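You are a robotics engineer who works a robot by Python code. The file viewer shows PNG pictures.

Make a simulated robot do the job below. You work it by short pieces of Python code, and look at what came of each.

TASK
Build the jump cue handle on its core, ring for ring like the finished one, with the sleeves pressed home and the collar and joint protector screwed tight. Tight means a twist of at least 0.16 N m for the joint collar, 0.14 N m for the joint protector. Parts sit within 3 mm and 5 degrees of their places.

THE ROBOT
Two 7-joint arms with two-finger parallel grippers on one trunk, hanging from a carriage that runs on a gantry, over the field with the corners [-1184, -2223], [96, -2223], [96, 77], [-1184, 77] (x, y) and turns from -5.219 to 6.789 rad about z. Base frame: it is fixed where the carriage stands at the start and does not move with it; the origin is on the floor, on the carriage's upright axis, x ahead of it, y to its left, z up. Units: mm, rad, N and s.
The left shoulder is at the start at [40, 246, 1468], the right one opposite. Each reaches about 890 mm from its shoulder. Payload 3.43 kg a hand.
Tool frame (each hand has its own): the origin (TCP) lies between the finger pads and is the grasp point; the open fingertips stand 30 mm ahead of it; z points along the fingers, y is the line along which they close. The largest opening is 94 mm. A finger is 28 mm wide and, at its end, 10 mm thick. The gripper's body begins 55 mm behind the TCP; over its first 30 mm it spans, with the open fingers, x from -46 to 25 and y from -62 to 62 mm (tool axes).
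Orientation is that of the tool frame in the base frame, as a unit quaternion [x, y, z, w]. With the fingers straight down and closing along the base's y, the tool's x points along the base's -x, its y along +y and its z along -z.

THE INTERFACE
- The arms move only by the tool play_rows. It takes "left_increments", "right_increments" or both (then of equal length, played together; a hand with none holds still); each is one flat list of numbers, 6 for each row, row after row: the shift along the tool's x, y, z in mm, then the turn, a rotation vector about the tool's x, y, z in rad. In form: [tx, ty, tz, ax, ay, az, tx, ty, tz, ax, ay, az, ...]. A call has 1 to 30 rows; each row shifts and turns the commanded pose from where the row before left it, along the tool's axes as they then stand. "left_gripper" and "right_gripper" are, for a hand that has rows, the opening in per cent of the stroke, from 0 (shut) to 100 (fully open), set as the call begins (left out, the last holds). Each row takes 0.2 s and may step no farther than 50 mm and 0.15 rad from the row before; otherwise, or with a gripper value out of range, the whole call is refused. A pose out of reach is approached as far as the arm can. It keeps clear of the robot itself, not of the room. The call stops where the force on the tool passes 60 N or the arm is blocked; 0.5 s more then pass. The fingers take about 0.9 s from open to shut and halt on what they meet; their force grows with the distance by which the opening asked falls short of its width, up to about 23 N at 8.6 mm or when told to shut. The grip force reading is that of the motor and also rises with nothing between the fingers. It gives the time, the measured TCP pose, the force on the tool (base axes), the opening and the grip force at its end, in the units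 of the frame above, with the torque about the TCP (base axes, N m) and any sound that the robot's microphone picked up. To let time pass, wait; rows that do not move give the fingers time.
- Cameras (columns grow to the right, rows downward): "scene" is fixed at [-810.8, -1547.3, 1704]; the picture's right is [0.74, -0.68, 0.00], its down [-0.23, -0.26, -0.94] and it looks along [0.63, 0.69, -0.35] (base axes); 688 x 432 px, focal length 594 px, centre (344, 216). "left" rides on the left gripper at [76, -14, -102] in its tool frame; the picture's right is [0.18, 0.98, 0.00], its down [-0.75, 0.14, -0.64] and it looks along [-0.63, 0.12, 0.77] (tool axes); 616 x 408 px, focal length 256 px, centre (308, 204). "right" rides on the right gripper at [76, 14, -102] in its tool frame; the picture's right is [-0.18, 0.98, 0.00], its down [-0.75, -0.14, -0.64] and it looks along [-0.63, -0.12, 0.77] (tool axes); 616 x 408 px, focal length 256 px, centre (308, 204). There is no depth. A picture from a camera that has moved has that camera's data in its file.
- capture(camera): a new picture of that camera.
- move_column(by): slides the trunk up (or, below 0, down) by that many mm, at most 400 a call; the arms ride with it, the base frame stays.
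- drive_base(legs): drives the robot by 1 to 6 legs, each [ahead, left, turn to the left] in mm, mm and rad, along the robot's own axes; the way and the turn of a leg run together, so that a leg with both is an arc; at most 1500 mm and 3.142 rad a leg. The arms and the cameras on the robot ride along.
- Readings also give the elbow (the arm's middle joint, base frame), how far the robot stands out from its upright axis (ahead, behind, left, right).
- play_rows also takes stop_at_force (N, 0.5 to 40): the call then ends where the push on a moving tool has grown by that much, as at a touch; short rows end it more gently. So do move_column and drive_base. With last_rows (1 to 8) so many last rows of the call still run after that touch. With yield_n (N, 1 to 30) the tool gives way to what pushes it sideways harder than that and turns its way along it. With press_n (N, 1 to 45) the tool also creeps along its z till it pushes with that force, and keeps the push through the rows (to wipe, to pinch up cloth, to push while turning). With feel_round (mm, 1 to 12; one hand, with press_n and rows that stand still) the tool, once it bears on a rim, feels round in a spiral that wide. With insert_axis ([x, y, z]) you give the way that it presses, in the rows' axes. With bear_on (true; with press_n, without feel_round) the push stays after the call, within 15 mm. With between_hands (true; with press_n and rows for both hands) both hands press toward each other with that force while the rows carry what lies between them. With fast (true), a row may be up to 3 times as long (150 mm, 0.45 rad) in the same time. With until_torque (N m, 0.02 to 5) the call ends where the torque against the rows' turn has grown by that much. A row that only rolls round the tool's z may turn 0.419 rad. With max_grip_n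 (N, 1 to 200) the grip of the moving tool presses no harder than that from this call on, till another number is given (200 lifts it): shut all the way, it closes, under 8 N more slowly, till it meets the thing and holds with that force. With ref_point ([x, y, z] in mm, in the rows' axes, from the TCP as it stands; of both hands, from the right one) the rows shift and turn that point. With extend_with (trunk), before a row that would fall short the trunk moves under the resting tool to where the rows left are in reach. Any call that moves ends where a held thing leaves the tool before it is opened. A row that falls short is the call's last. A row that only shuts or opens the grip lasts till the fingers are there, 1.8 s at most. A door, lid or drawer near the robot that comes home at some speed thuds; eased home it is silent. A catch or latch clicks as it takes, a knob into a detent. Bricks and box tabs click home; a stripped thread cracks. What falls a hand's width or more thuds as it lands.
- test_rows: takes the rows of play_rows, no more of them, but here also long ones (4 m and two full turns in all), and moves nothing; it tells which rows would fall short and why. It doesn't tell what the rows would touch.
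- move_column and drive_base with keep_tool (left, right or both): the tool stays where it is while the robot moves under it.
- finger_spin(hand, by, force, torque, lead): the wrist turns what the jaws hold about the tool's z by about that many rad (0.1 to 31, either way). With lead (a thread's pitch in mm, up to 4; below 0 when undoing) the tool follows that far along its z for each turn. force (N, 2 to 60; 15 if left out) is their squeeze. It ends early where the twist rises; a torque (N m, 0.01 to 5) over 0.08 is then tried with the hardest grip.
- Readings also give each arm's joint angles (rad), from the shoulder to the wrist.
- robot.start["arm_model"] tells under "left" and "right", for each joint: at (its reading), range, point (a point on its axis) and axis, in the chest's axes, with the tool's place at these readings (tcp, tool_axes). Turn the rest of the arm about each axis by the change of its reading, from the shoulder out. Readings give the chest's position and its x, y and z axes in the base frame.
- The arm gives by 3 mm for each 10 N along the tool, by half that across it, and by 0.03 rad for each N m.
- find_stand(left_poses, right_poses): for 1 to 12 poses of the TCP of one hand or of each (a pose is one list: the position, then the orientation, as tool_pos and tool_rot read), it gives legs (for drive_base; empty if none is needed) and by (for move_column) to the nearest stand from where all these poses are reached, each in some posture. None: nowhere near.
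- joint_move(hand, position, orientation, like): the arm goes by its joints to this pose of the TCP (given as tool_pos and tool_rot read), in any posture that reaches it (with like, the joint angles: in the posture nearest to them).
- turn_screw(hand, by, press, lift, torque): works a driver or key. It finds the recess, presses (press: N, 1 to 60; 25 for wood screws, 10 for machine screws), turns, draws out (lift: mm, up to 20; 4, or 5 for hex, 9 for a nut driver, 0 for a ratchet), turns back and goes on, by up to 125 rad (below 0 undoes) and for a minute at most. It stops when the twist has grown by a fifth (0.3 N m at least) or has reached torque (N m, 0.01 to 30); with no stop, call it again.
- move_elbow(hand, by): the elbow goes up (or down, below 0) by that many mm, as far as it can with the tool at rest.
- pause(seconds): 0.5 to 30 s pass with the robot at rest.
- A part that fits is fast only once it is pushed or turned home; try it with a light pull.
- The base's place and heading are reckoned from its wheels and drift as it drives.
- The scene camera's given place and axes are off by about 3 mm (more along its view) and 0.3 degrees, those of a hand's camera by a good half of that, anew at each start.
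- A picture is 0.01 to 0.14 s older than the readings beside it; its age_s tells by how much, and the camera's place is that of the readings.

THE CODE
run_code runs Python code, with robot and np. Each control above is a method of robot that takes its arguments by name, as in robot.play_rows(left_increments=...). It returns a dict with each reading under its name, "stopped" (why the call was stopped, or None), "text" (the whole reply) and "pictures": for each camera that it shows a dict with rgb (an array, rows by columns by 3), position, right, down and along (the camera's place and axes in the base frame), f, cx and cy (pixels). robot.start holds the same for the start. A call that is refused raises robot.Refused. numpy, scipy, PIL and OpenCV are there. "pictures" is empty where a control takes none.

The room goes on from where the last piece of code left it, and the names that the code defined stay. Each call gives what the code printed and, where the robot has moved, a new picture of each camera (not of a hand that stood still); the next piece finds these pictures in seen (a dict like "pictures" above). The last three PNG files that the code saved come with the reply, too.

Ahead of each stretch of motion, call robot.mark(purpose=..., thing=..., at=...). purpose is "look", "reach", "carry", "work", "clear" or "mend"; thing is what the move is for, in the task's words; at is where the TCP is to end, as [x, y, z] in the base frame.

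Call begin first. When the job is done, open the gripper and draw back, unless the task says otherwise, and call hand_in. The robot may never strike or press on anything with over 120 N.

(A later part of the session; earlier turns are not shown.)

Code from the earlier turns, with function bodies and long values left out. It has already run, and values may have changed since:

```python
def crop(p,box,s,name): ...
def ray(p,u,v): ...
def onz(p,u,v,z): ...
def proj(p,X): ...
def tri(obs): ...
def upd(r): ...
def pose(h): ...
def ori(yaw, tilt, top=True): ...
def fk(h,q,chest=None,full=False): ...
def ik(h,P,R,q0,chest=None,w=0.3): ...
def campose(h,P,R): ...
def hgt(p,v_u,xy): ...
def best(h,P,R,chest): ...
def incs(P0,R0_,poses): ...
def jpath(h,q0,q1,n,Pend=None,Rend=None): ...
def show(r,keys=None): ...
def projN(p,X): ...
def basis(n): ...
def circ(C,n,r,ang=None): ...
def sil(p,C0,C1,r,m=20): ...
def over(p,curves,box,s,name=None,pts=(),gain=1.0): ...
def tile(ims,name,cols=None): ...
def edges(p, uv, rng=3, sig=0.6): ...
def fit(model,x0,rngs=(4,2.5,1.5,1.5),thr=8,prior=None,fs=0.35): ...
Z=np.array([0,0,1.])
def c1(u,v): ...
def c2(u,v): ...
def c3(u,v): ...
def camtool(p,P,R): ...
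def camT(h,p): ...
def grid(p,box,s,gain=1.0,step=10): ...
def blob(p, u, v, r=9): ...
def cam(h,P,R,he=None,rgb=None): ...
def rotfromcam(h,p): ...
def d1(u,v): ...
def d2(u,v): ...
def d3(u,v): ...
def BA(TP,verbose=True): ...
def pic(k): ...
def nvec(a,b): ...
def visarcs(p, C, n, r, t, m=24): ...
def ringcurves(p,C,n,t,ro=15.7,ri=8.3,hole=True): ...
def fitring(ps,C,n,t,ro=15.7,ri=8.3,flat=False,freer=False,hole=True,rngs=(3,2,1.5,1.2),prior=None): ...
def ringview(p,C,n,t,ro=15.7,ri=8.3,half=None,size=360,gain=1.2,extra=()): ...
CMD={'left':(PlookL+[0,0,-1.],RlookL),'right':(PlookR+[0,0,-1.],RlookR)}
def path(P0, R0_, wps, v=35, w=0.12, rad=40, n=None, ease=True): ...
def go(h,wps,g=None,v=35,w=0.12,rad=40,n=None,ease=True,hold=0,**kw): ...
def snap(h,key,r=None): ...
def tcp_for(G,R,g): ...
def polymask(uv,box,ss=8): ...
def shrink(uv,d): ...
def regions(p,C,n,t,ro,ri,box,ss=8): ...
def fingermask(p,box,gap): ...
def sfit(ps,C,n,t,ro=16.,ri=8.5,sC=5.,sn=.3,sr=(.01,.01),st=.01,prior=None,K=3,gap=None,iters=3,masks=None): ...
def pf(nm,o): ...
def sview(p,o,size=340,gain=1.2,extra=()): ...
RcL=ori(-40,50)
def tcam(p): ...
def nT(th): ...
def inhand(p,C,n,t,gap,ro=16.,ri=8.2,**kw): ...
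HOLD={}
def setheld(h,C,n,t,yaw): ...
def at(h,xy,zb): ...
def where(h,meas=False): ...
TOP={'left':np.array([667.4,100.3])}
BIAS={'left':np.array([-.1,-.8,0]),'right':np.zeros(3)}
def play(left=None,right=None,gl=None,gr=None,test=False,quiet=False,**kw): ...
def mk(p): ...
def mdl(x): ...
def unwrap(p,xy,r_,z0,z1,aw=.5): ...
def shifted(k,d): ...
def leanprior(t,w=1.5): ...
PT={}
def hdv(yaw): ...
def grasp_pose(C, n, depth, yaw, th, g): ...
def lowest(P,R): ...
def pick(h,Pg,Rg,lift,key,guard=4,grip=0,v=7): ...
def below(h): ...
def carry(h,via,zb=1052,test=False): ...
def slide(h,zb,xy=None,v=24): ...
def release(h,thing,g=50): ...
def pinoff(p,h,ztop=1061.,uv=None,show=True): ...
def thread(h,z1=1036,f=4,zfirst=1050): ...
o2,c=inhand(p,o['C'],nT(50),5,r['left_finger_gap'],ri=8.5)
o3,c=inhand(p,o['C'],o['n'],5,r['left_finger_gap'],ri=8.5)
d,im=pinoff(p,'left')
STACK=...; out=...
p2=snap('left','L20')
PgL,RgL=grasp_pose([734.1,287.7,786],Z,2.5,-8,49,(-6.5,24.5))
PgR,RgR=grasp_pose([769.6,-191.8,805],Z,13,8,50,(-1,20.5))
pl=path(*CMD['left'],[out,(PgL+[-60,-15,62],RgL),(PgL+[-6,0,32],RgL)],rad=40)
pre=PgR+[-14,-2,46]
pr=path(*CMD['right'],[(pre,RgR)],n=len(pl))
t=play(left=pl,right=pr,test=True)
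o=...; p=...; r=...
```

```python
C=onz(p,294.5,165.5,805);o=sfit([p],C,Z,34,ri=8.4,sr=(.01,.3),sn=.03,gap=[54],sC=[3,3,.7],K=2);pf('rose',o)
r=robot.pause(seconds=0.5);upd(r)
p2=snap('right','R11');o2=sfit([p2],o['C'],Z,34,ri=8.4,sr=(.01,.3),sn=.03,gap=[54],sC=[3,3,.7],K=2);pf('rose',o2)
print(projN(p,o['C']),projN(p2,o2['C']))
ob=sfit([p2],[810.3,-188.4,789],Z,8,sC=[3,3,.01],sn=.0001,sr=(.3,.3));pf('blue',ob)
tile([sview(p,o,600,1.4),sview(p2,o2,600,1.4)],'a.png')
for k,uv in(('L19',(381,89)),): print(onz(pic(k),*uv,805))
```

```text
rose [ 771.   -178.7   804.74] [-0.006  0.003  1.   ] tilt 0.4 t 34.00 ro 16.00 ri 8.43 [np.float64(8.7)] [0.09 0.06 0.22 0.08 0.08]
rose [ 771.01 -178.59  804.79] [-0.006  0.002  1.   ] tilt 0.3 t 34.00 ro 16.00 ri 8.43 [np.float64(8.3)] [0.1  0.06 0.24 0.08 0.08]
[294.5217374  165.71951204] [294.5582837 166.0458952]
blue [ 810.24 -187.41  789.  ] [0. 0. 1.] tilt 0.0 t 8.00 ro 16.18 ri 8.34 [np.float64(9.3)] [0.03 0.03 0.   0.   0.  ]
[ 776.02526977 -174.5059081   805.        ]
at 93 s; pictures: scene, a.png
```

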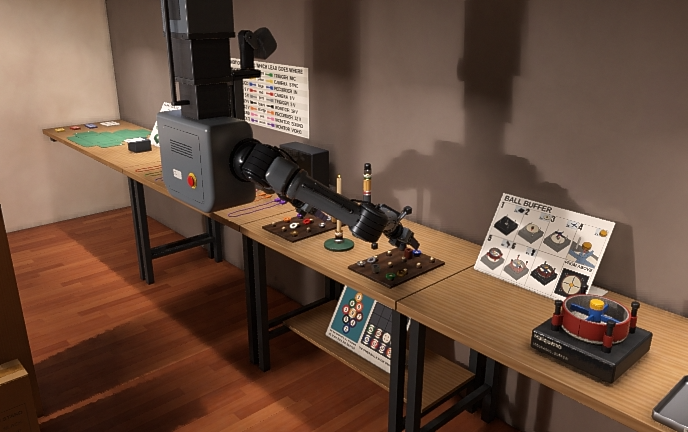

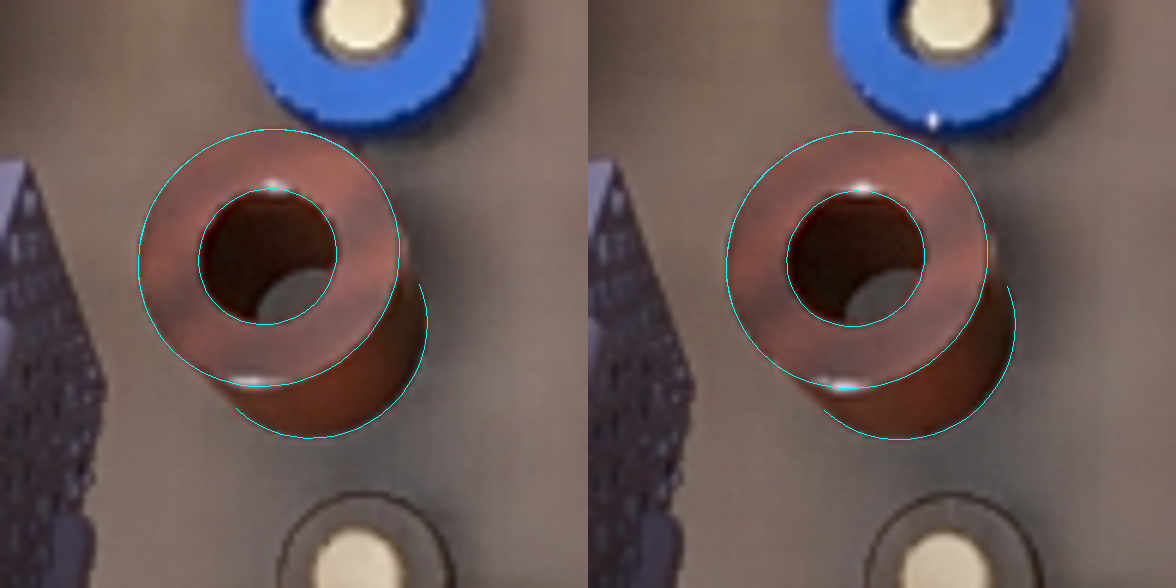

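```python
PgR,RgR=grasp_pose([770.5,-179.1,805],Z,13,8,50,(-1,20.5));print(PgR,lowest(PgR,RgR))
robot.mark(purpose='reach',thing='rosewood sleeve',at=PgR.tolist())
go('right',[(PgR+[-8,-1,34],RgR),(PgR+[-3,0,14],RgR)],v=10,rad=8,ease=False)
r,PgR=pick('right',PgR,RgR,0,'R12')
robot.mark(purpose='carry',thing='rosewood sleeve',at=tcp_for([666.6,102,847],ori(40,50),(-1,20.5)).tolist())
r=go('right',[(PgR+Z*35,RgR)],v=16,ease=False)
p=snap('right','R12');o,c=inhand(p,np.array([-1,0,20.5])+13*nT(50),nT(50),34,r['right_finger_gap'],ri=8.4,sr=(.1,.3),sC=1.,K=2)
sview(c,o,700,1.4).save('a.png');print(np.array([-1,0,20.5])+13*nT(50))
```

```text
[ 755.58545034 -181.19610326  805.94319044] 775.9
t 94.2 right [ 753.8 -180.3  821. ] F [-0.2, 0.5, 0.0] T [0.02, 0.02, 0.0] gap 54.6 g 0.1 err [1.2 0.9 1.1] [ 0.0049  0.0085 -0.0046] | 
t 95.2 right [ 756.7 -180.9  805. ] F [0.3, -0.8, -0.6] T [-0.02, 0.0, 0.0] gap 54.6 g 0.0 err [ 1.1  0.3 -0.9] [ 0.0059  0.0085 -0.0019] | 
t 96.2 right [ 756.6 -181.1  804.8] F [-0.8, 0.4, -0.4] T [0.01, -0.02, 0.01] gap 30.6 g 22.9 err [ 1.   0.1 -1.1] [ 0.0017  0.0038 -0.0018] | 
t 97.3 right [ 755.9 -181.1  839.8] F [-0.6, -0.3, 0.8] T [-0.03, 0.03, 0.0] gap 30.6 g 22.4 err [ 0.3  0.1 -1.1] [ 0.0017  0.0038 -0.0018] | 
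inhand C [ 9.02 -0.02 11.83] theta 50.4 ny 0.005 ro 16.04 ri 8.64 [np.float64(10.6)] [0.17 0.06 0.27 0.07 0.08]
[ 8.95857776  0.         12.14376107]
at 97 s; pictures: scene, right, a.png
```

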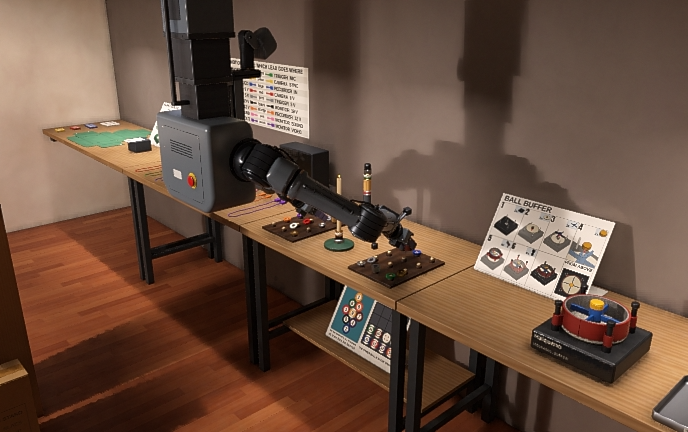

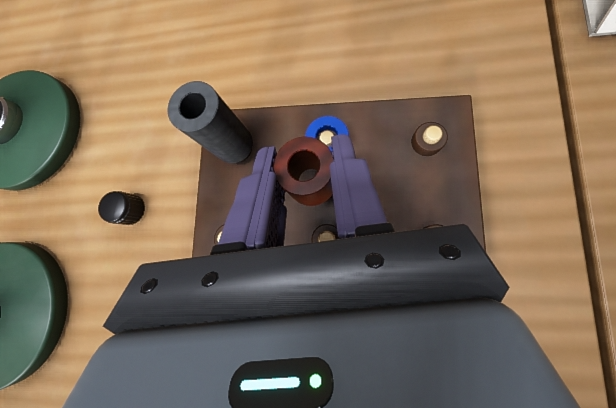

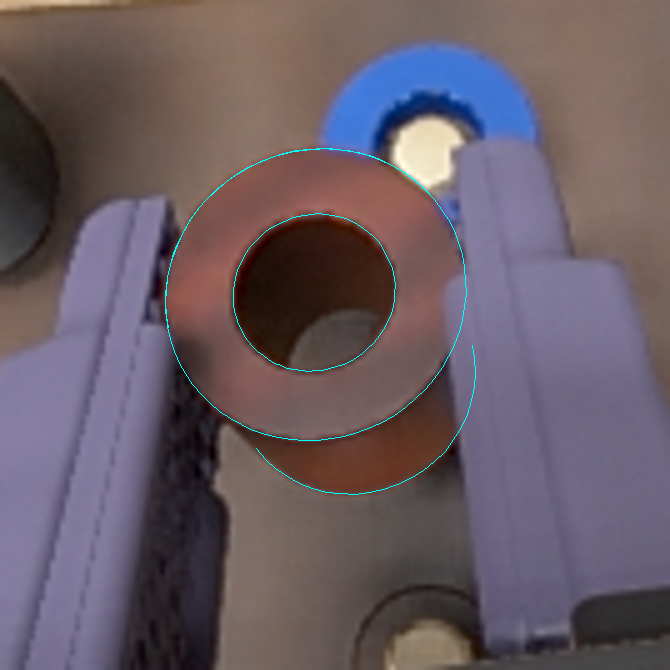

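```python
TOP['right']=np.array([665.3,103.0]);setheld('right',[9.0,0,11.9],nT(50.2),34,40);print(below('right'))
r=carry('right',[(np.array([700,-150,1020.]),ori(25,50))])
p=snap('right','R13');H=HOLD['right'];Ct=p['P']+p['R'].apply(H['C']);Cb=Ct-p['R'].apply(H['n'])*34
im=over(p,[circ(Cb+[0,0,9],Z,3),circ(Ct,Z,8.4),circ(Cb,Z,8.4),circ(Cb-[0,0,7.5],Z,7.8)]+sil(p,np.r_[Cb[:2],900],np.r_[Cb[:2],1040],7.8),(265,130,350,235),7,gain=1.3)
r=thread('right',z1=1010,f=6)
p=snap('right','R14');tile([im,over(p,[],(265,130,350,235),7,gain=1.3)],'a.png')
```

```text
-4.743493396671274
t 101.2 right [ 657.3   92.6 1086.7] F [0.8, -0.3, 0.4] T [0.02, 0.02, -0.02] gap 30.6 g 22.9 err [ 3.4 -0.8 -0. ] [ 0.0005  0.0023 -0.0035] | 
t 102.7 right [ 656.1   92.4 1078.9] F [0.1, 0.0, -0.1] T [-0.02, 0.0, 0.03] gap 30.6 g 23.0 err [ 2.2 -1.  -1.1] [ 0.0013  0.0026 -0.0052] | stopped in row 5 (right hand): the force on the tool changed by as much as was asked; the commanded pose now lies on the row's line, as far along as the tool got
  bottom at [ 665.3   103.   1045.34] [ 667.48  101.97 1044.18]
at 103 s; pictures: scene, right, a.png
```

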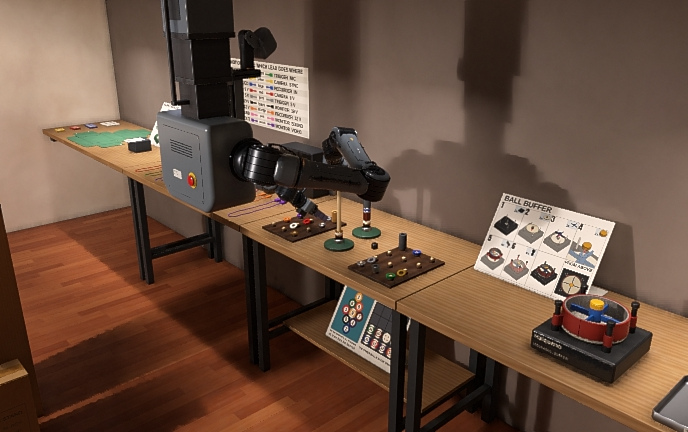

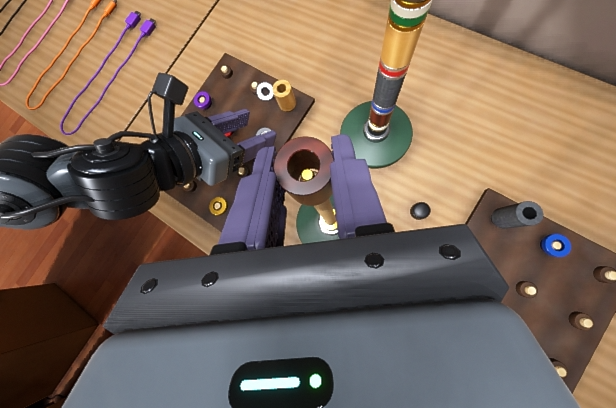

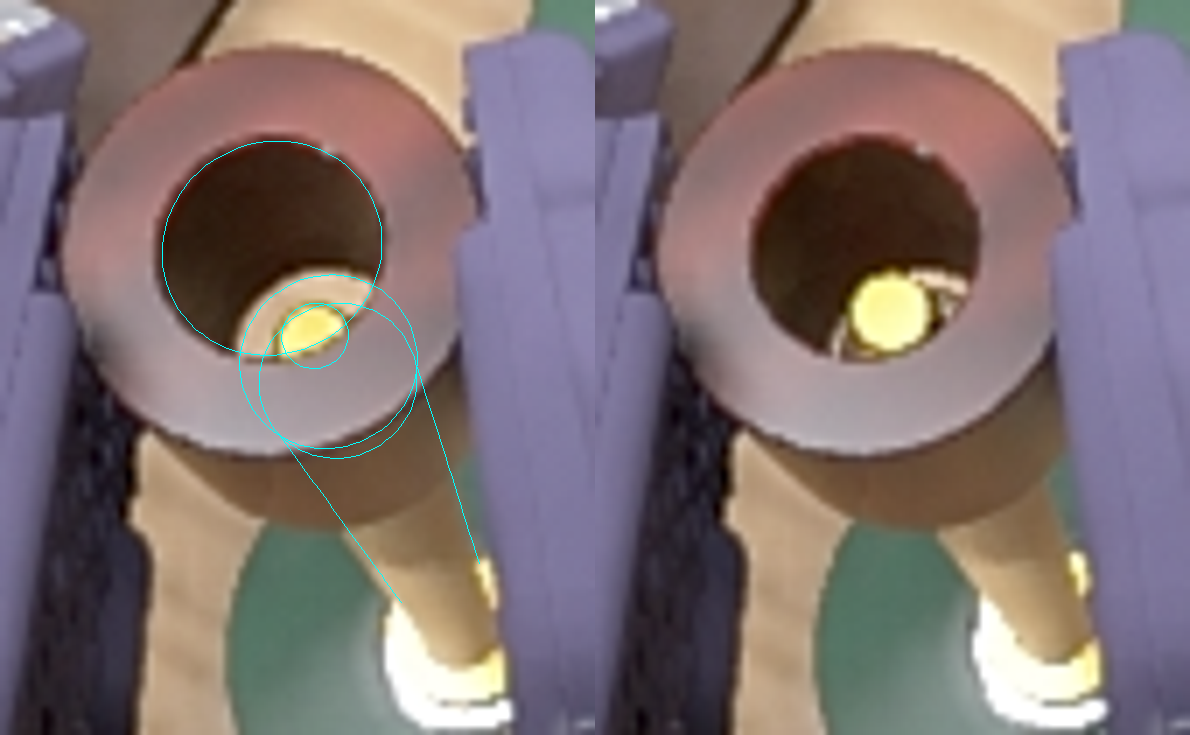

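```python
o,c=inhand(p,[9,0,11.9],nT(50.2),34,30.6,ri=8.5,sr=(.1,.3),sC=1.,K=2)
b=blob(p,307.2,174.8,5.6);print(b)
for Cc,nn in((o['C'],o['n']),(HOLD['right']['C'],HOLD['right']['n'])):
    Ct=p['P']+p['R'].apply(Cc);nw=p['R'].apply(nn);Cb=Ct-nw*34;X=onz(p,b[0],b[1],Cb[2]+16.5);print(Cb,X,(X-Cb)[:2])
over(p,[circ(X,Z,3.3),circ(Ct,nw,8.6),circ(Cb,nw,8.6),circ(Cb,nw,16),circ(X-[0,0,16.5],Z,6.5),circ(X-[0,0,18],Z,7.9)]+sil(p,np.r_[X[:2],830],np.r_[X[:2],1040],7.9),(275,135,345,235),11,'a.png',gain=1.5)
```

```text
inhand C [ 9.16 -0.18 11.89] theta 49.9 ny 0.002 ro 16.04 ri 8.69 [np.float64(16.5)] [0.16 0.06 0.26 0.05 0.08]
[3.0718e+02 1.7455e+02 5.3600e+00 5.2700e+00 2.3000e-01]
[ 667.53281174  102.37146993 1044.3170908 ] [ 667.16145177  102.54178736 1060.8170908 ] [-0.37135998  0.17031743]
[ 667.47737084  101.97796014 1044.18378816] [ 667.18368242  102.57962598 1060.68378816] [-0.29368842  0.60166584]
at 103 s; pictures: a.png
```

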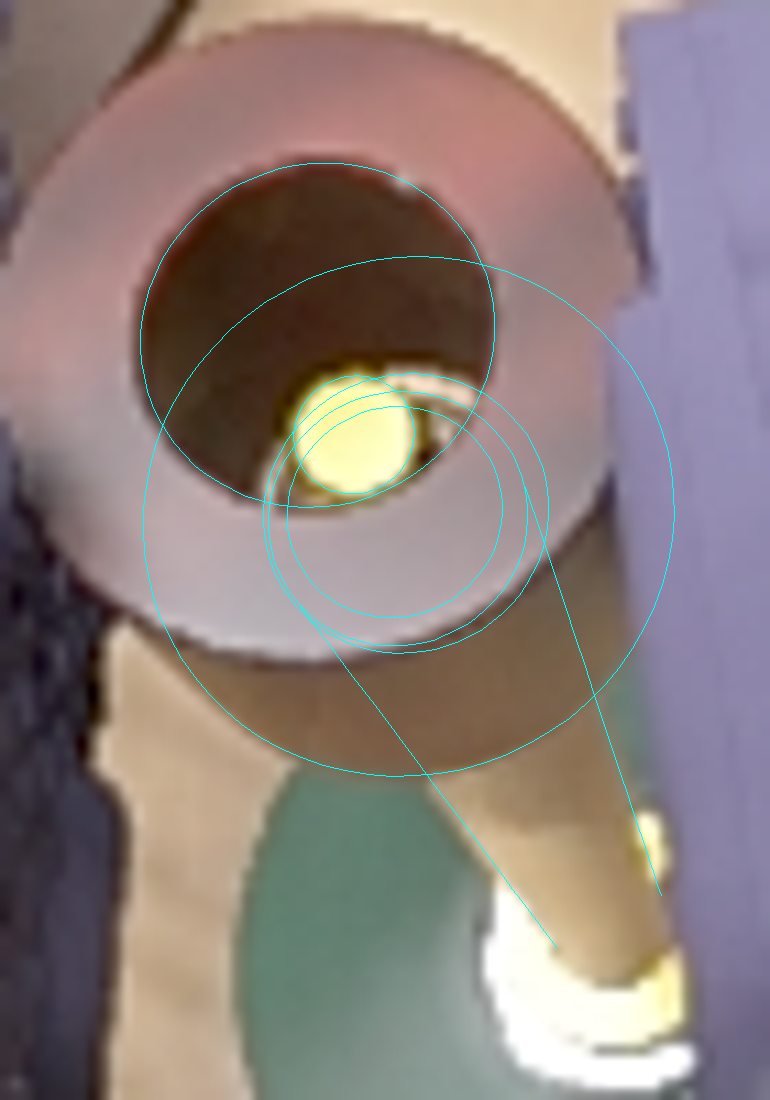

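```python
TOP['right']=np.array([664.55,103.35])
r=play(right=[at('right',TOP['right'],z) for z in(1047,1047,1045,1043,1041,1038,1035,1031,1027,1023,1019,1015)],stop_at_force=6);print(where('right'),where('right',1))
p=snap('right','R15');over(p,[],(265,130,350,235),7,'a.png',gain=1.3)
```

```text
t 105.5 right [ 656.2   93.1 1049.2] F [-0.9, -1.9, 0.6] T [-0.07, 0.02, 0.02] gap 30.6 g 23.1 err [ 3.1 -0.7 -0.5] [-0.0018  0.0034 -0.004 ] | 
[ 664.55  103.35 1015.  ] [ 667.54  102.57 1014.44]
at 105 s; pictures: scene, right, a.png
```

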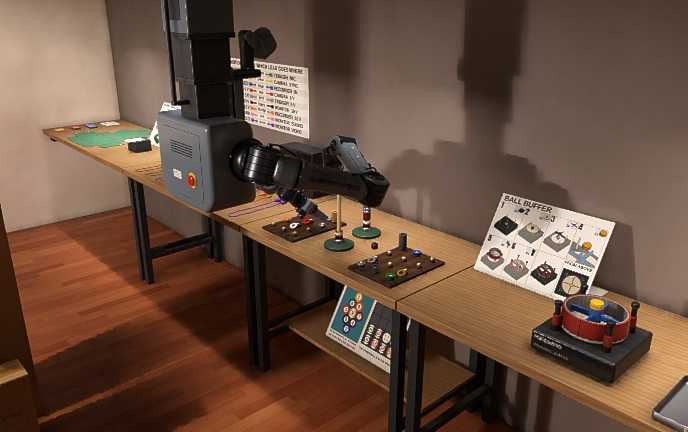

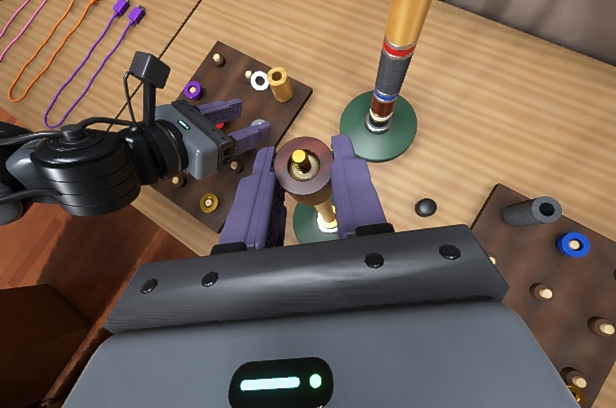

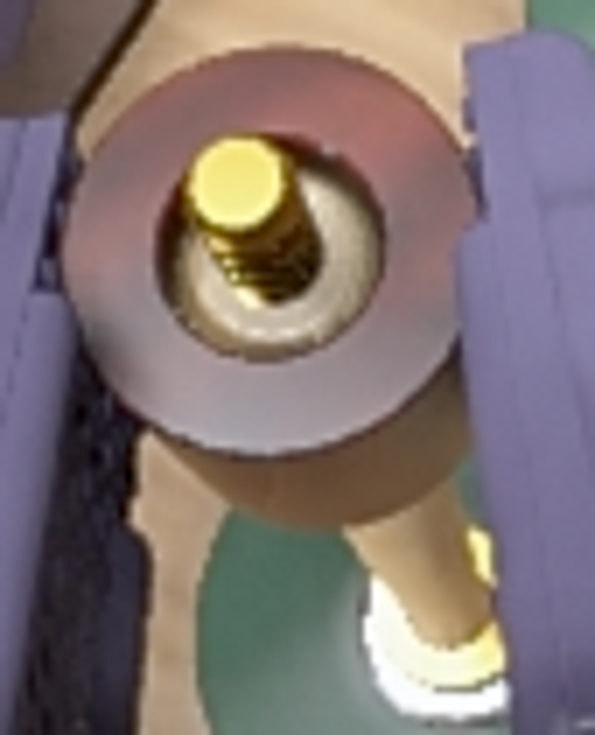

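```python
r=slide('right',856,xy=[664.9,102.7],v=20)
r=go('right',[at('right',[665.0,102.7],820)],v=4,ease=False,stop_at_force=6);print(where('right'),where('right',1))
p=snap('right','R16');over(p,[],(265,130,350,235),7,'a.png',gain=1.3)
```

```text
t 107.8 right [656.1  93.3 889.2] F [1.1, -1.6, 0.3] T [-0.08, -0.02, -0.04] gap 30.6 g 23.5 err [ 2.6  0.2 -1.5] [-0.0012  0.0017 -0.0043] | 
  bottom at [664.9 102.7 856. ] [667.5  102.79 854.47]
t 110.2 right [656.3  92.6 861.9] F [0.7, -2.0, 1.0] T [-0.08, -0.05, 0.01] gap 30.6 g 22.8 err [ 2.7 -0.5 -1.1] [-0.0005  0.     -0.0046] | heard: snap / stopped in row 10 (right hand): the force on the tool changed by as much as was asked; the commanded pose now lies on the row's line, as far along as the tool got
[664.98 102.7  828.33] [667.76 102.11 827.19]
at 110 s; pictures: scene, right, a.png
```

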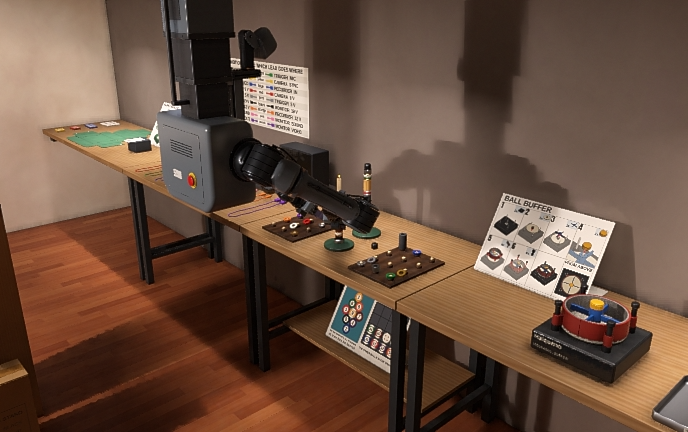

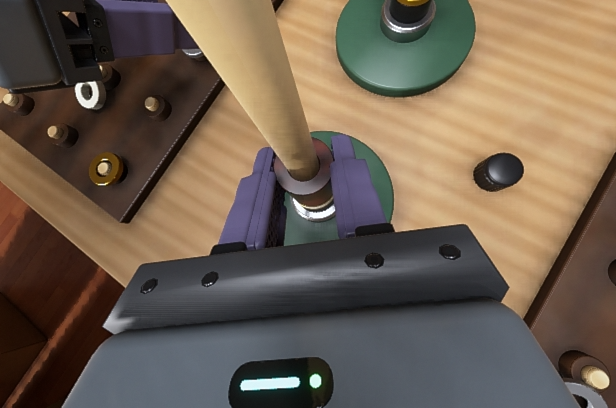

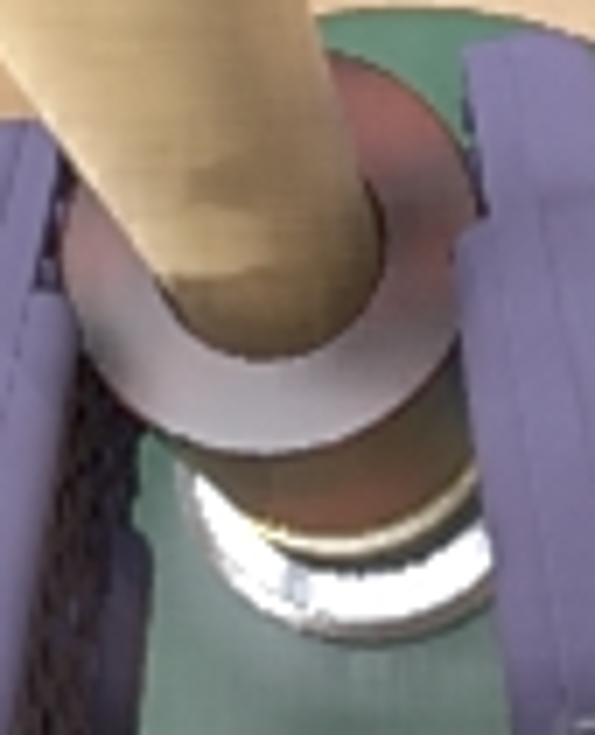

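```python
def press(h,thing,depth=10,yaw=None):
    P0,R0c=CMD[h];hd=R0c.apply([0,0,1.])*[1,1,0];hd/=np.linalg.norm(hd)+1e-9
    th=np.arccos(-R0c.apply([0,0,1.])[2]);k=(0.67-0.32)*np.sin(th)*np.cos(th)/(0.32*np.cos(th)**2+0.67*np.sin(th)**2)
    P1=P0-Z*depth-hd*k*depth
    robot.mark(purpose='work',thing=thing,at=P0.tolist())
    r=go(h,[(P1,R0c)],n=4,ease=False,hold=2);print('  pressed: bottom at',where(h,1))
    r2=go(h,[(P0,R0c)],n=2,ease=False);print('  eased: bottom at',where(h,1));return r
r=press('right','rosewood sleeve',11)
p=snap('right','R17');o,c=inhand(p,[9,0,11.9],nT(50.2),34,30.6,ri=8.5,sr=(.1,.3),sC=1.,K=2)
tile([over(pic('R16'),[],(265,130,350,235),7,gain=1.3),over(p,[],(265,130,350,235),7,gain=1.3)],'a.png')
```

```text
t 111.5 right [656.1  92.5 861.4] F [-0.9, -1.0, 18.6] T [-0.07, -0.15, 0.02] gap 30.6 g 23.1 err [5.3 1.7 9.4] [ 0.0119 -0.0106 -0.0023] | 
  pressed: bottom at [667.91 102.47 826.94]
t 112.1 right [656.2  92.6 861.5] F [1.8, -1.0, -1.8] T [0.18, -0.24, 0.06] gap 30.6 g 23.1 err [ 2.6 -0.5 -1.5] [ 0.007  -0.0048 -0.0018] | 
  eased: bottom at [667.8  102.4  826.92]
inhand C [ 9.24 -0.06 11.99] theta 52.7 ny -0.017 ro 15.98 ri 9.10 [np.float64(17.2)] [0.17 0.09 0.25 0.06 0.09]
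at 112 s; pictures: scene, a.png
```

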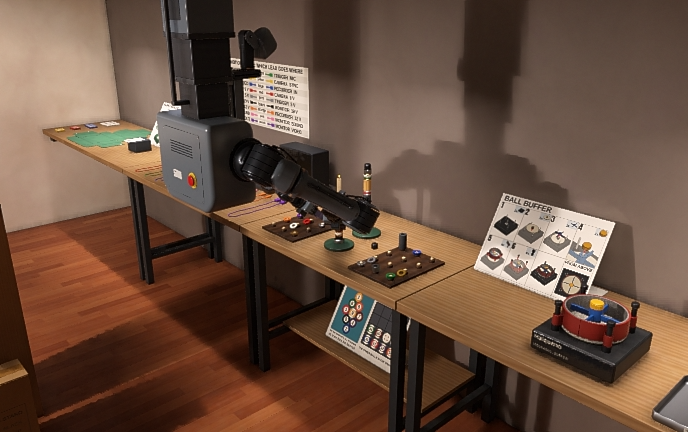

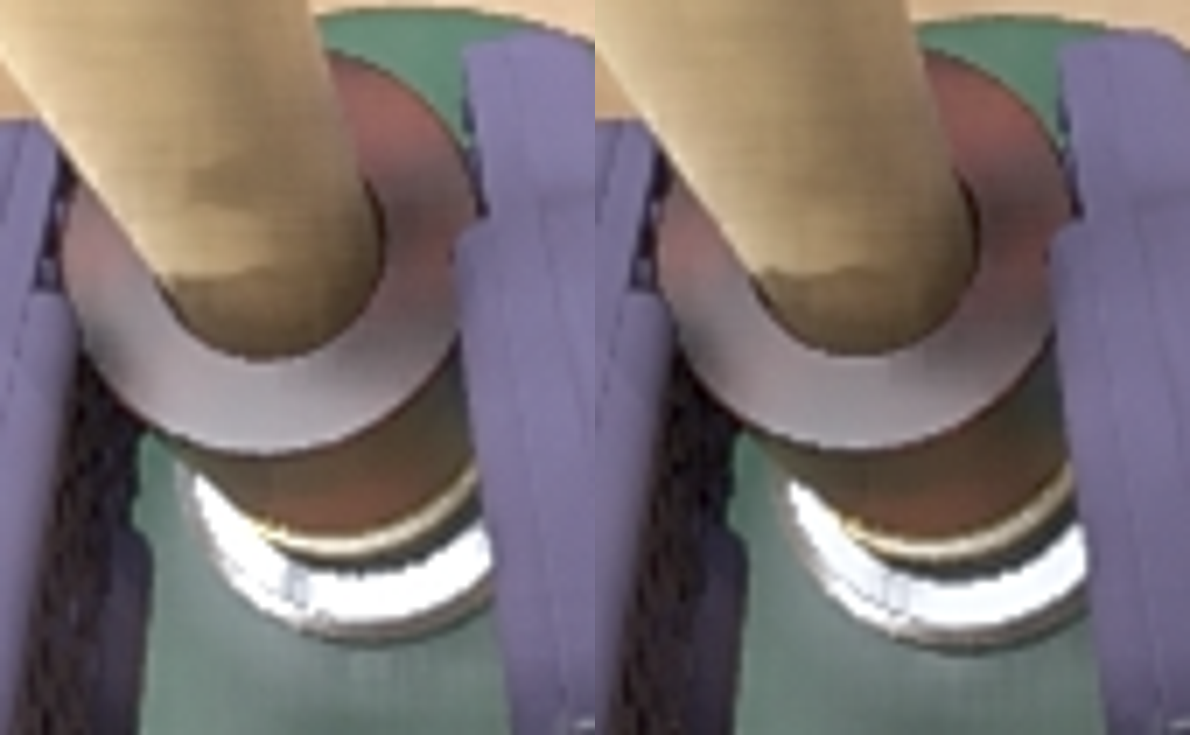

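```python
out=release('right','rosewood sleeve',55);STACK=861.
PgR,RgR=grasp_pose([810.2,-188.0,789],Z,4,0,48.5,(-6,24))
pr=path(*CMD['right'],[out,(PgR+[-90,25,75],ori(12,48.5)),(PgR+[-7,0,32],RgR)],rad=45)
t=play(right=pr,test=True)
if 'every row' in t:
    robot.mark(purpose='reach',thing='blue ring',at=PgR.tolist())
    r=play(right=pr);pR=snap('right','R18')
    ob=sfit([pR],[810.2,-188,789],Z,8,sC=[3,3,.01],sn=.0001,sr=(.3,.3),gap=[52]);pf('blue',ob)
    PgL,RgL=grasp_pose([734.6,287.7,786],Z,2.5,-8,49,(-6.5,24.5))
    robot.mark(purpose='reach',thing='first silver ring',at=PgL.tolist())
    r,PgL=pick('left',PgL,RgL,0,'L22')
    robot.mark(purpose='carry',thing='first silver ring',at=tcp_for([666.6,102,870],RcL,(-6.5,24.5)).tolist())
    r=go('left',[(PgL+Z*22,RgL)],v=12,ease=False)
    p=snap('left','L22');o,c=inhand(p,np.array([-6.5,0,24.5])+2.5*nT(49),nT(49),5,r['left_finger_gap'],ri=8.3,sn=.02,sC=1.,sr=(.15,.3));print(np.array([-6.5,0,24.5])+2.5*nT(49))
    tile([sview(pR,ob,600),sview(c,o,600,1.)],'a.png')
```

```text
t 113.1 right [654.2  94.8 861.8] F [-0.9, -0.7, 0.6] T [-0.01, 0.0, 0.01] gap 51.8 g 0.0 err [ 0.6  1.7 -1.2] [ 0.0063  0.0073 -0.0048] | 
test 14 every row is in reach
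t 116.4 right [ 789.6 -188.4  833.5] F [0.4, 0.4, -1.5] T [-0.01, 0.0, -0.03] gap 51.8 g 0.1 err [ 0.4 -0.4 -3.9] [ 0.0033  0.0015 -0.0073] | 
blue [ 808.95 -189.    789.  ] [0. 0. 1.] tilt 0.0 t 8.00 ro 16.06 ri 8.41 [np.float64(9.6)] [0.03 0.03 0.   0.   0.  ]
t 118.1 left [719.9 289.6 804.3] F [-0.5, -0.2, 0.3] T [-0.03, -0.02, 0.01] gap 51.5 g 0.2 err [-0.6 -0.1 -0.2] [-0.0027 -0.0028 -0.0045] | 
t 119.1 left [719.7 289.4 804.2] F [-0.9, 1.5, -0.6] T [0.0, 0.01, 0.02] gap 30.3 g 23.4 err [-0.8 -0.3 -0.3] [-0.0027 -0.0028 -0.0045] | 
t 120.0 left [720.  289.3 828. ] F [-0.9, 0.9, -0.3] T [-0.01, 0.03, 0.0] gap 30.3 g 23.3 err [-0.5 -0.4  1.5] [-0.0027 -0.0028 -0.0045] | 
inhand C [-3.53 -0.11 22.75] theta 50.0 ny 0.012 ro 15.96 ri 8.46 [np.float64(9.3)] [0.1  0.03 0.15 0.12 0.12]
[-4.61322605  0.         22.85985243]
at 120 s; pictures: scene, right, left, a.png
```

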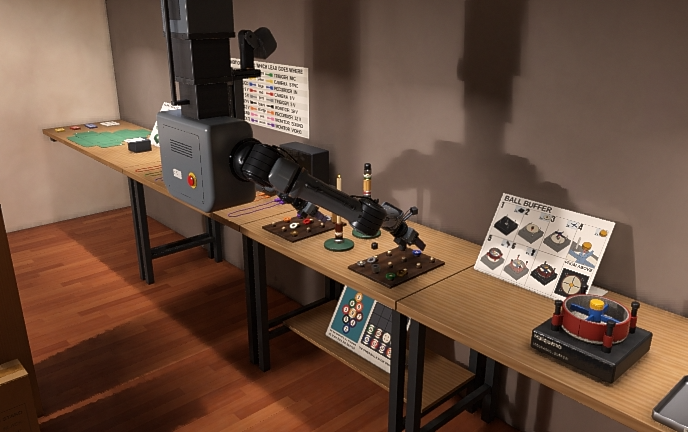

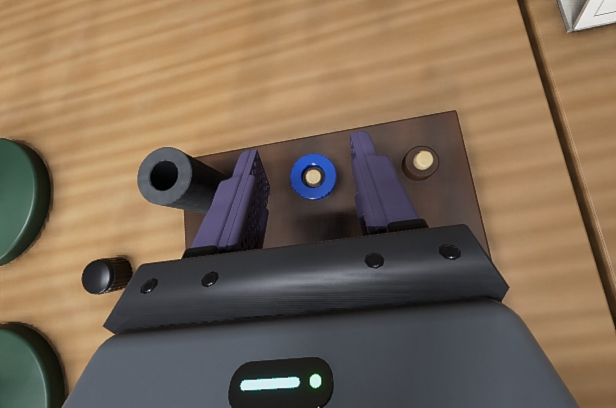

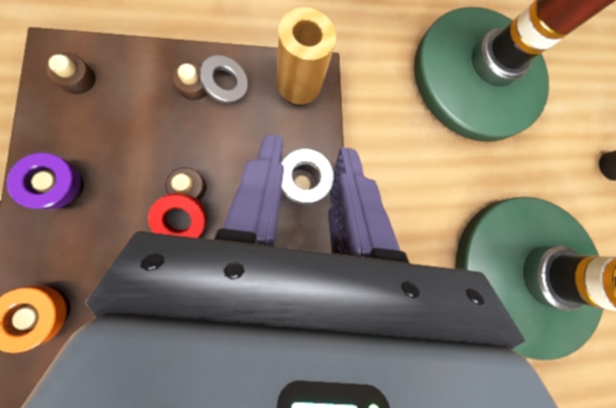

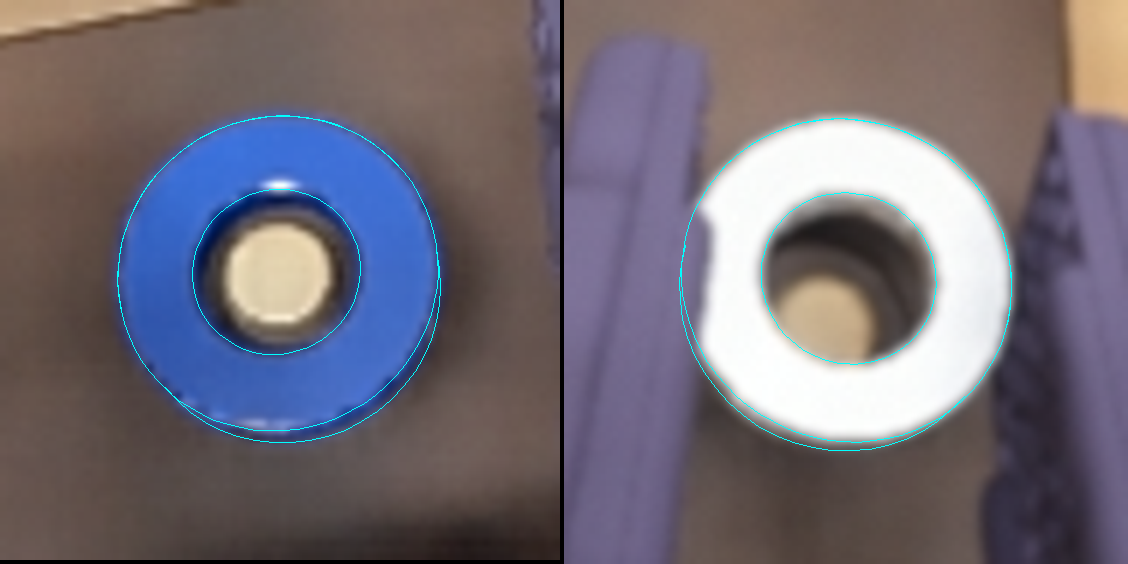

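```python
def ring_on(h,key,thing,via,bot,gain=.85,f=4):
    r=carry(h,via)
    if r['stopped']: return None
    p=snap(h,key+'p');d,im=pinoff(p,h);im.save('a.png')
    if np.linalg.norm(d)>3.5: print('large offset');return None
    TOP[h]=where(h)[:2]+gain*d
    r=thread(h,f=f)
    if r['stopped']:
        p=snap(h,key+'s');tile([im,over(p,[],(265,130,350,215),8,gain=1.2)],'a.png');return None
    return ring_down(h,key,thing,bot,im)
def ring_down(h,key,thing,bot,im=None):
    r=slide(h,STACK+max(below(h),0)+2.5,xy=bot)
    if r['stopped']: return None
    out=release(h,thing,55)
    p=snap(h,key+'r');tile(([im] if im else [])+[over(p,[],(245,120,365,240),6,gain=1.2)],'a.png');return out
TOP['left']=np.array([667.6,102.3]);setheld('left',o['C']*[1,0,1],nT(49.3),5,-40);print(below('left'))
out=ring_on('left','L23','first silver ring',[(np.array([660,255,1020.]),ori(-25,49))],[667.6,102.3])
```

```text
7.664333055130496
t 123.4 left [ 653.5  111.8 1075.6] F [0.2, 0.0, -0.2] T [0.01, -0.01, -0.03] gap 30.3 g 22.9 err [-2.7 -0.1  1.1] [-0.0021  0.0016 -0.0064] | 
pin [3.0529e+02 1.7049e+02 5.6400e+00 6.1200e+00 1.5000e-01] offset [2.14 0.23] -> TOP [669.74 102.53]
t 124.9 left [ 655.4  110.7 1060.4] F [-0.2, -0.1, 0.3] T [0.01, -0.02, 0.01] gap 30.3 g 22.3 err [-2.6 -1.4  1.9] [-0.0035  0.0002 -0.0044] | 
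  bottom at [ 669.42  102.5  1036.  ] [ 666.8   100.96 1037.92]
t 127.2 left [654.4 112.4 895.5] F [1.4, 1.0, 0.8] T [-0.02, -0.04, 0.02] gap 30.2 g 22.9 err [-1.8  0.5  1.8] [-0.0038 -0.0036 -0.0014] | 
  bottom at [667.6  102.3  871.16] [665.92 102.69 873.07]
t 127.9 left [652.8 110.9 895.7] F [0.4, 0.4, -0.3] T [0.01, 0.02, -0.04] gap 51.6 g 0.0 err [-3.4 -1.   2. ] [-0.0049 -0.0013 -0.0024] |
at 128 s; pictures: scene, left, a.png
```

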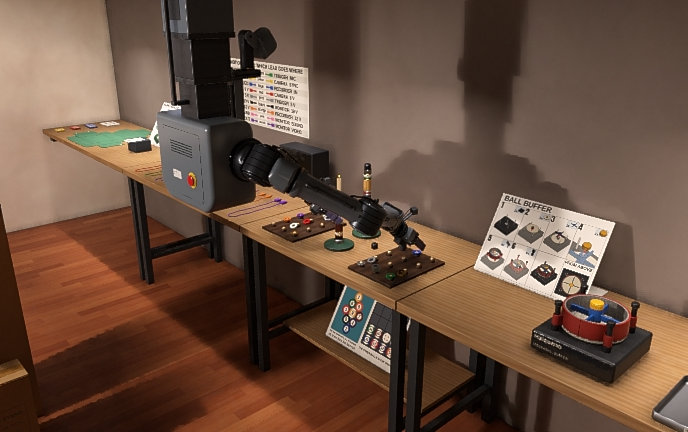

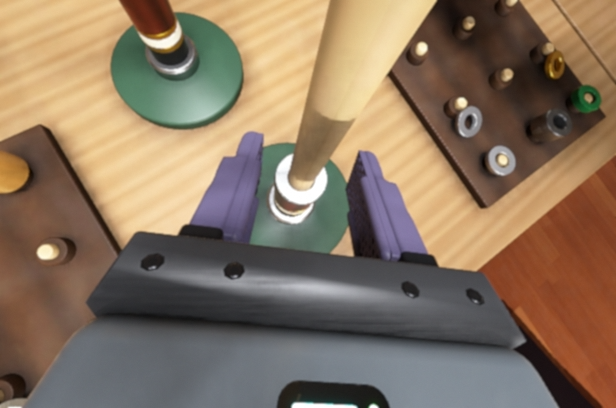

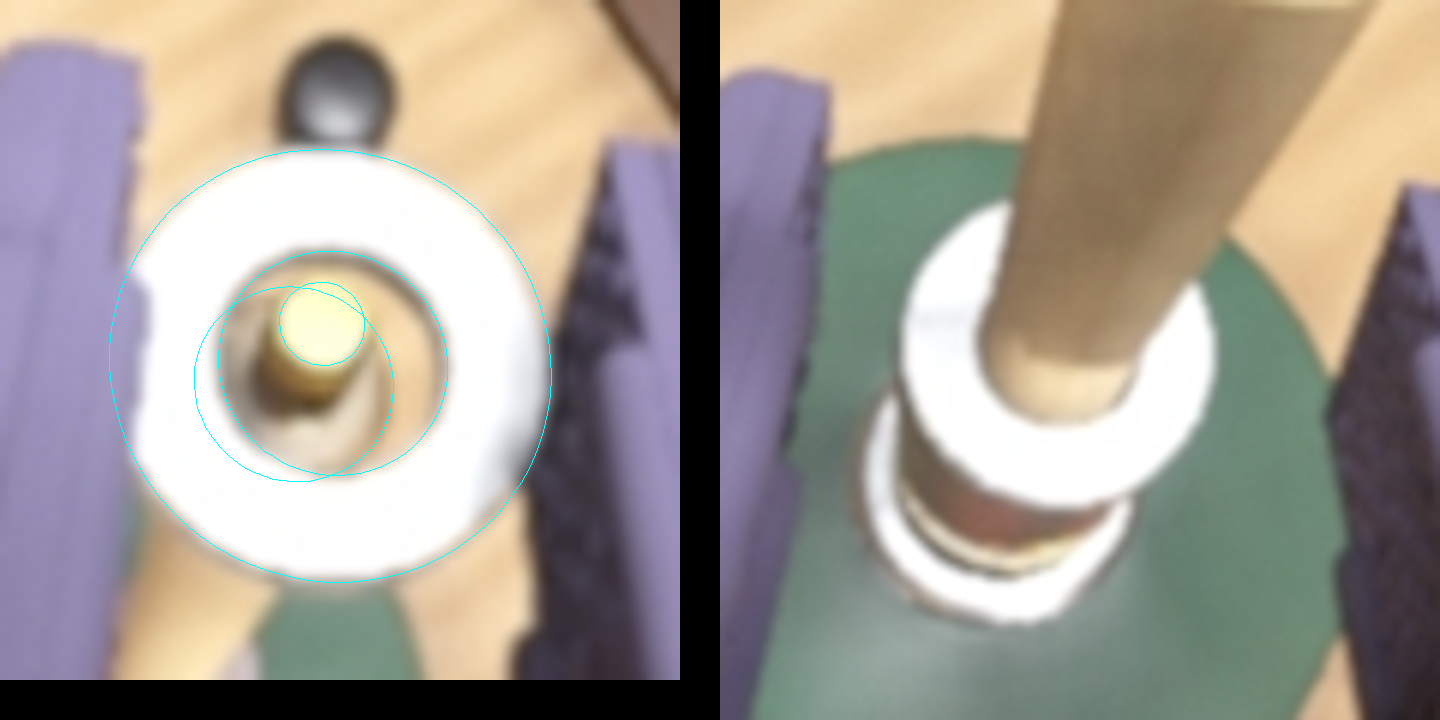

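```python
STACK=866.
def rebase(h,d):
    d=np.array(d,float);CMD[h]=(CMD[h][0]+d,CMD[h][1]);BIAS[h]=np.zeros(3)
rebase('left',[-2.6,-.7,1.5]);TOP['left']=np.array([666.7,101.6]);out=(out[0]+[-2.6,-.7,1.5],out[1])
o=PT['red'];PgL,RgL=grasp_pose(o['C'],o['n'],4,5,32,(-8,25.5));print(PgL,lowest(PgL,RgL),(PgL+RgL.apply([-46,0,-55])).round(1))
pl=path(*CMD['left'],[out,(PgL+[-45,-45,75],RgL),(PgL+[-12,0,32],RgL)],rad=45)
t=play(left=pl,test=True)
if 'every row' in t:
    robot.mark(purpose='reach',thing='red ring',at=PgL.tolist())
    r=play(left=pl);pL=snap('left','L24');print(r['right_tool_pos'],r['right_tool_pos']-CMD['right'][0])
    ob=sfit([pL],o['C'],o['n'],8,sn=.03,sr=(.15,.3),gap=[52],prior=leanprior(8));pf('red',ob)
    pR=snap('right','R19');ob2=sfit([pR],[810.2,-188,789],Z,8,sC=[3,3,3],sn=.0001,sr=(.01,.3),gap=[52]);pf('blue',ob2)
    print('blue rel. to TCP',ob2['C']-pR['P'])
    tile([sview(pL,ob,600),sview(pR,ob2,600)],'a.png')
```

```text
[694.51218755 363.28971988 802.46265668] 774.3 [623.6 357.1 794.2]
test 13 every row is in reach
t 130.9 left [684.2 362.8 833.5] F [0.4, 0.1, -0.6] T [-0.02, -0.02, -0.02] gap 51.6 g 0.1 err [ 1.7 -0.5 -1. ] [-0.0049 -0.0046 -0.0042] | 
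[788.7, -187.7, 834.0] [-0.50078299  0.3        -3.39661548]
red [709.9  362.93 785.48] [-0.384 -0.075  0.92 ] tilt 23.0 t 8.00 ro 16.04 ri 8.30 [np.float64(8.9)] [0.1  0.04 0.23 0.15 0.18]
blue [ 808.41 -188.16  789.98] [0. 0. 1.] tilt 0.0 t 8.00 ro 16.00 ri 8.46 [np.float64(9.0)] [0.06 0.03 0.18 0.   0.  ]
blue rel. to TCP [ 19.705726    -0.46445138 -44.01504795]
at 131 s; pictures: scene, left, a.png
```

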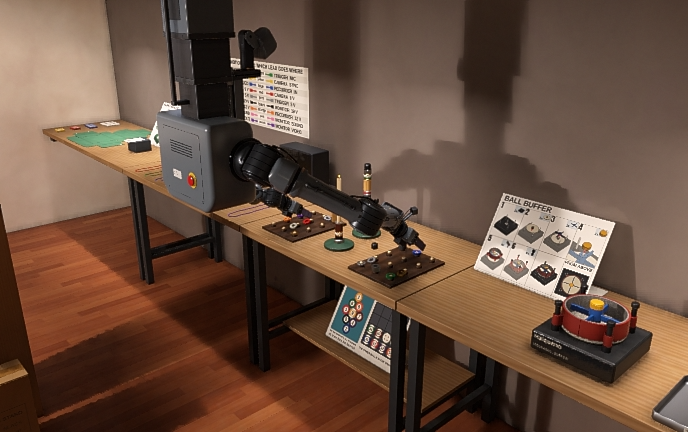

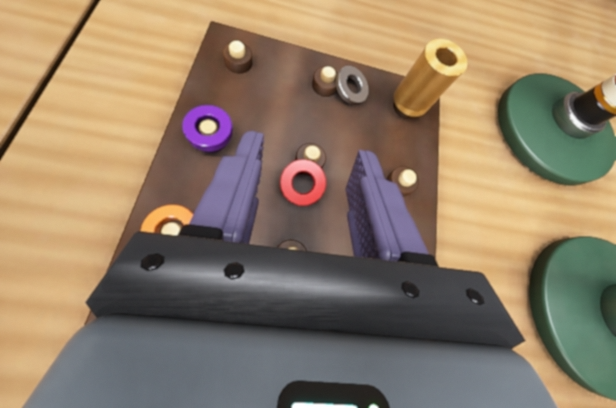

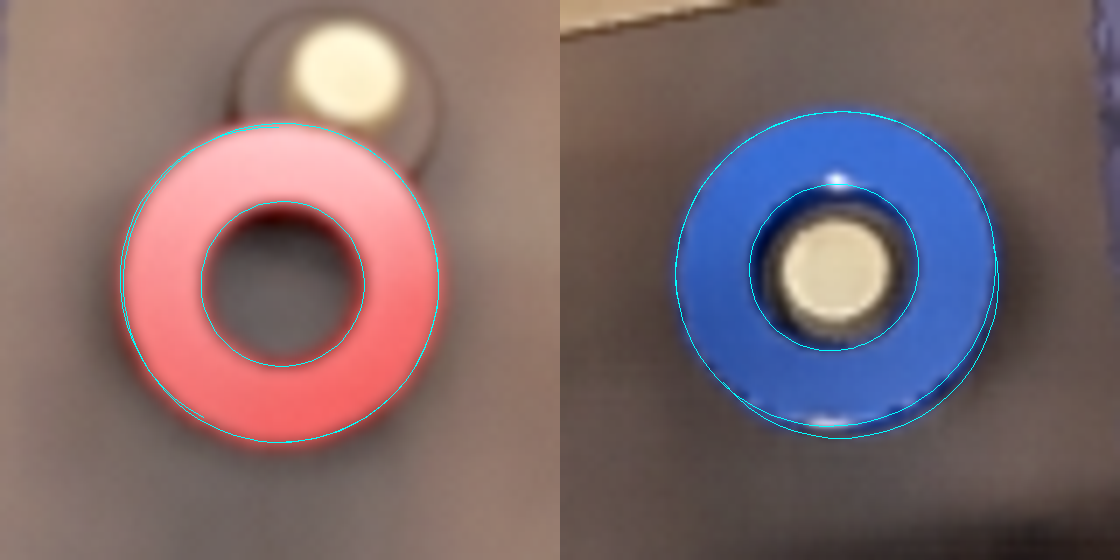

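```python
def sync(h,p): CMD[h]=(np.array(p['P'],float),CMD[h][1]);BIAS[h]=np.zeros(3)
def take(h,thing,key,C,n,t,yaw,th,g,depth=None,lift=22,zend=900,ri=8.4,K=3):
    depth=t/2 if depth is None else depth
    Pg,Rg=grasp_pose(C,n,depth,yaw,th,g);print('grasp',Pg.round(1),'lowest',lowest(Pg,Rg))
    robot.mark(purpose='reach',thing=thing,at=Pg.tolist())
    r,Pg=pick(h,Pg,Rg,0,key)
    if r[h+'_finger_gap']<24: print('nothing gripped');return None
    robot.mark(purpose='carry',thing=thing,at=tcp_for([666.8,102,zend],ori(40 if h=='right' else -40,th),g).tolist())
    r=go(h,[(Pg+np.array(n)*lift,Rg)],v=14,ease=False)
    p=snap(h,key);ex=np.array([g[0],0,g[1]])+depth*nT(th);print('expected',ex.round(2))
    o,c=inhand(p,ex,nT(th),t,r[h+'_finger_gap'],ri=ri,sn=.02,sC=1.,sr=(.15,.3),K=K)
    sview(c,o,600,1.2).save('b.png');return o
sync('right',pR)
o=take('right','blue ring','R20',[808.6,-188.2,789.3],Z,8,0,48.5,(-6,24),zend=878)
```

```text
grasp [ 794.6 -188.2  805.7] lowest 775.3
t 132.6 right [ 795.2 -186.4  805.9] F [-0.5, -0.4, 0.3] T [0.0, 0.02, 0.01] gap 51.8 g 0.0 err [0.6 1.8 0.2] [ 0.0051  0.0015 -0.0065] | 
t 133.3 right [ 795.3 -186.3  806. ] F [-0.1, 0.0, 0.2] T [-0.01, 0.0, -0.04] gap 29.6 g 23.3 err [0.7 1.9 0.3] [ 0.0051  0.0015 -0.0065] | 
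t 134.1 right [ 795.4 -189.7  826.4] F [-0.3, 0.1, 0.4] T [-0.01, 0.02, 0.01] gap 29.7 g 23.2 err [ 0.8 -1.5 -1.3] [ 0.0033  0.0015 -0.0073] | 
expected [-3.    0.   21.35]
inhand C [-2.47 -0.05 21.77] theta 48.3 ny -0.002 ro 15.93 ri 8.43 [np.float64(9.2)] [0.16 0.07 0.24 0.15 0.19]
at 134 s; pictures: scene, right, b.png
```

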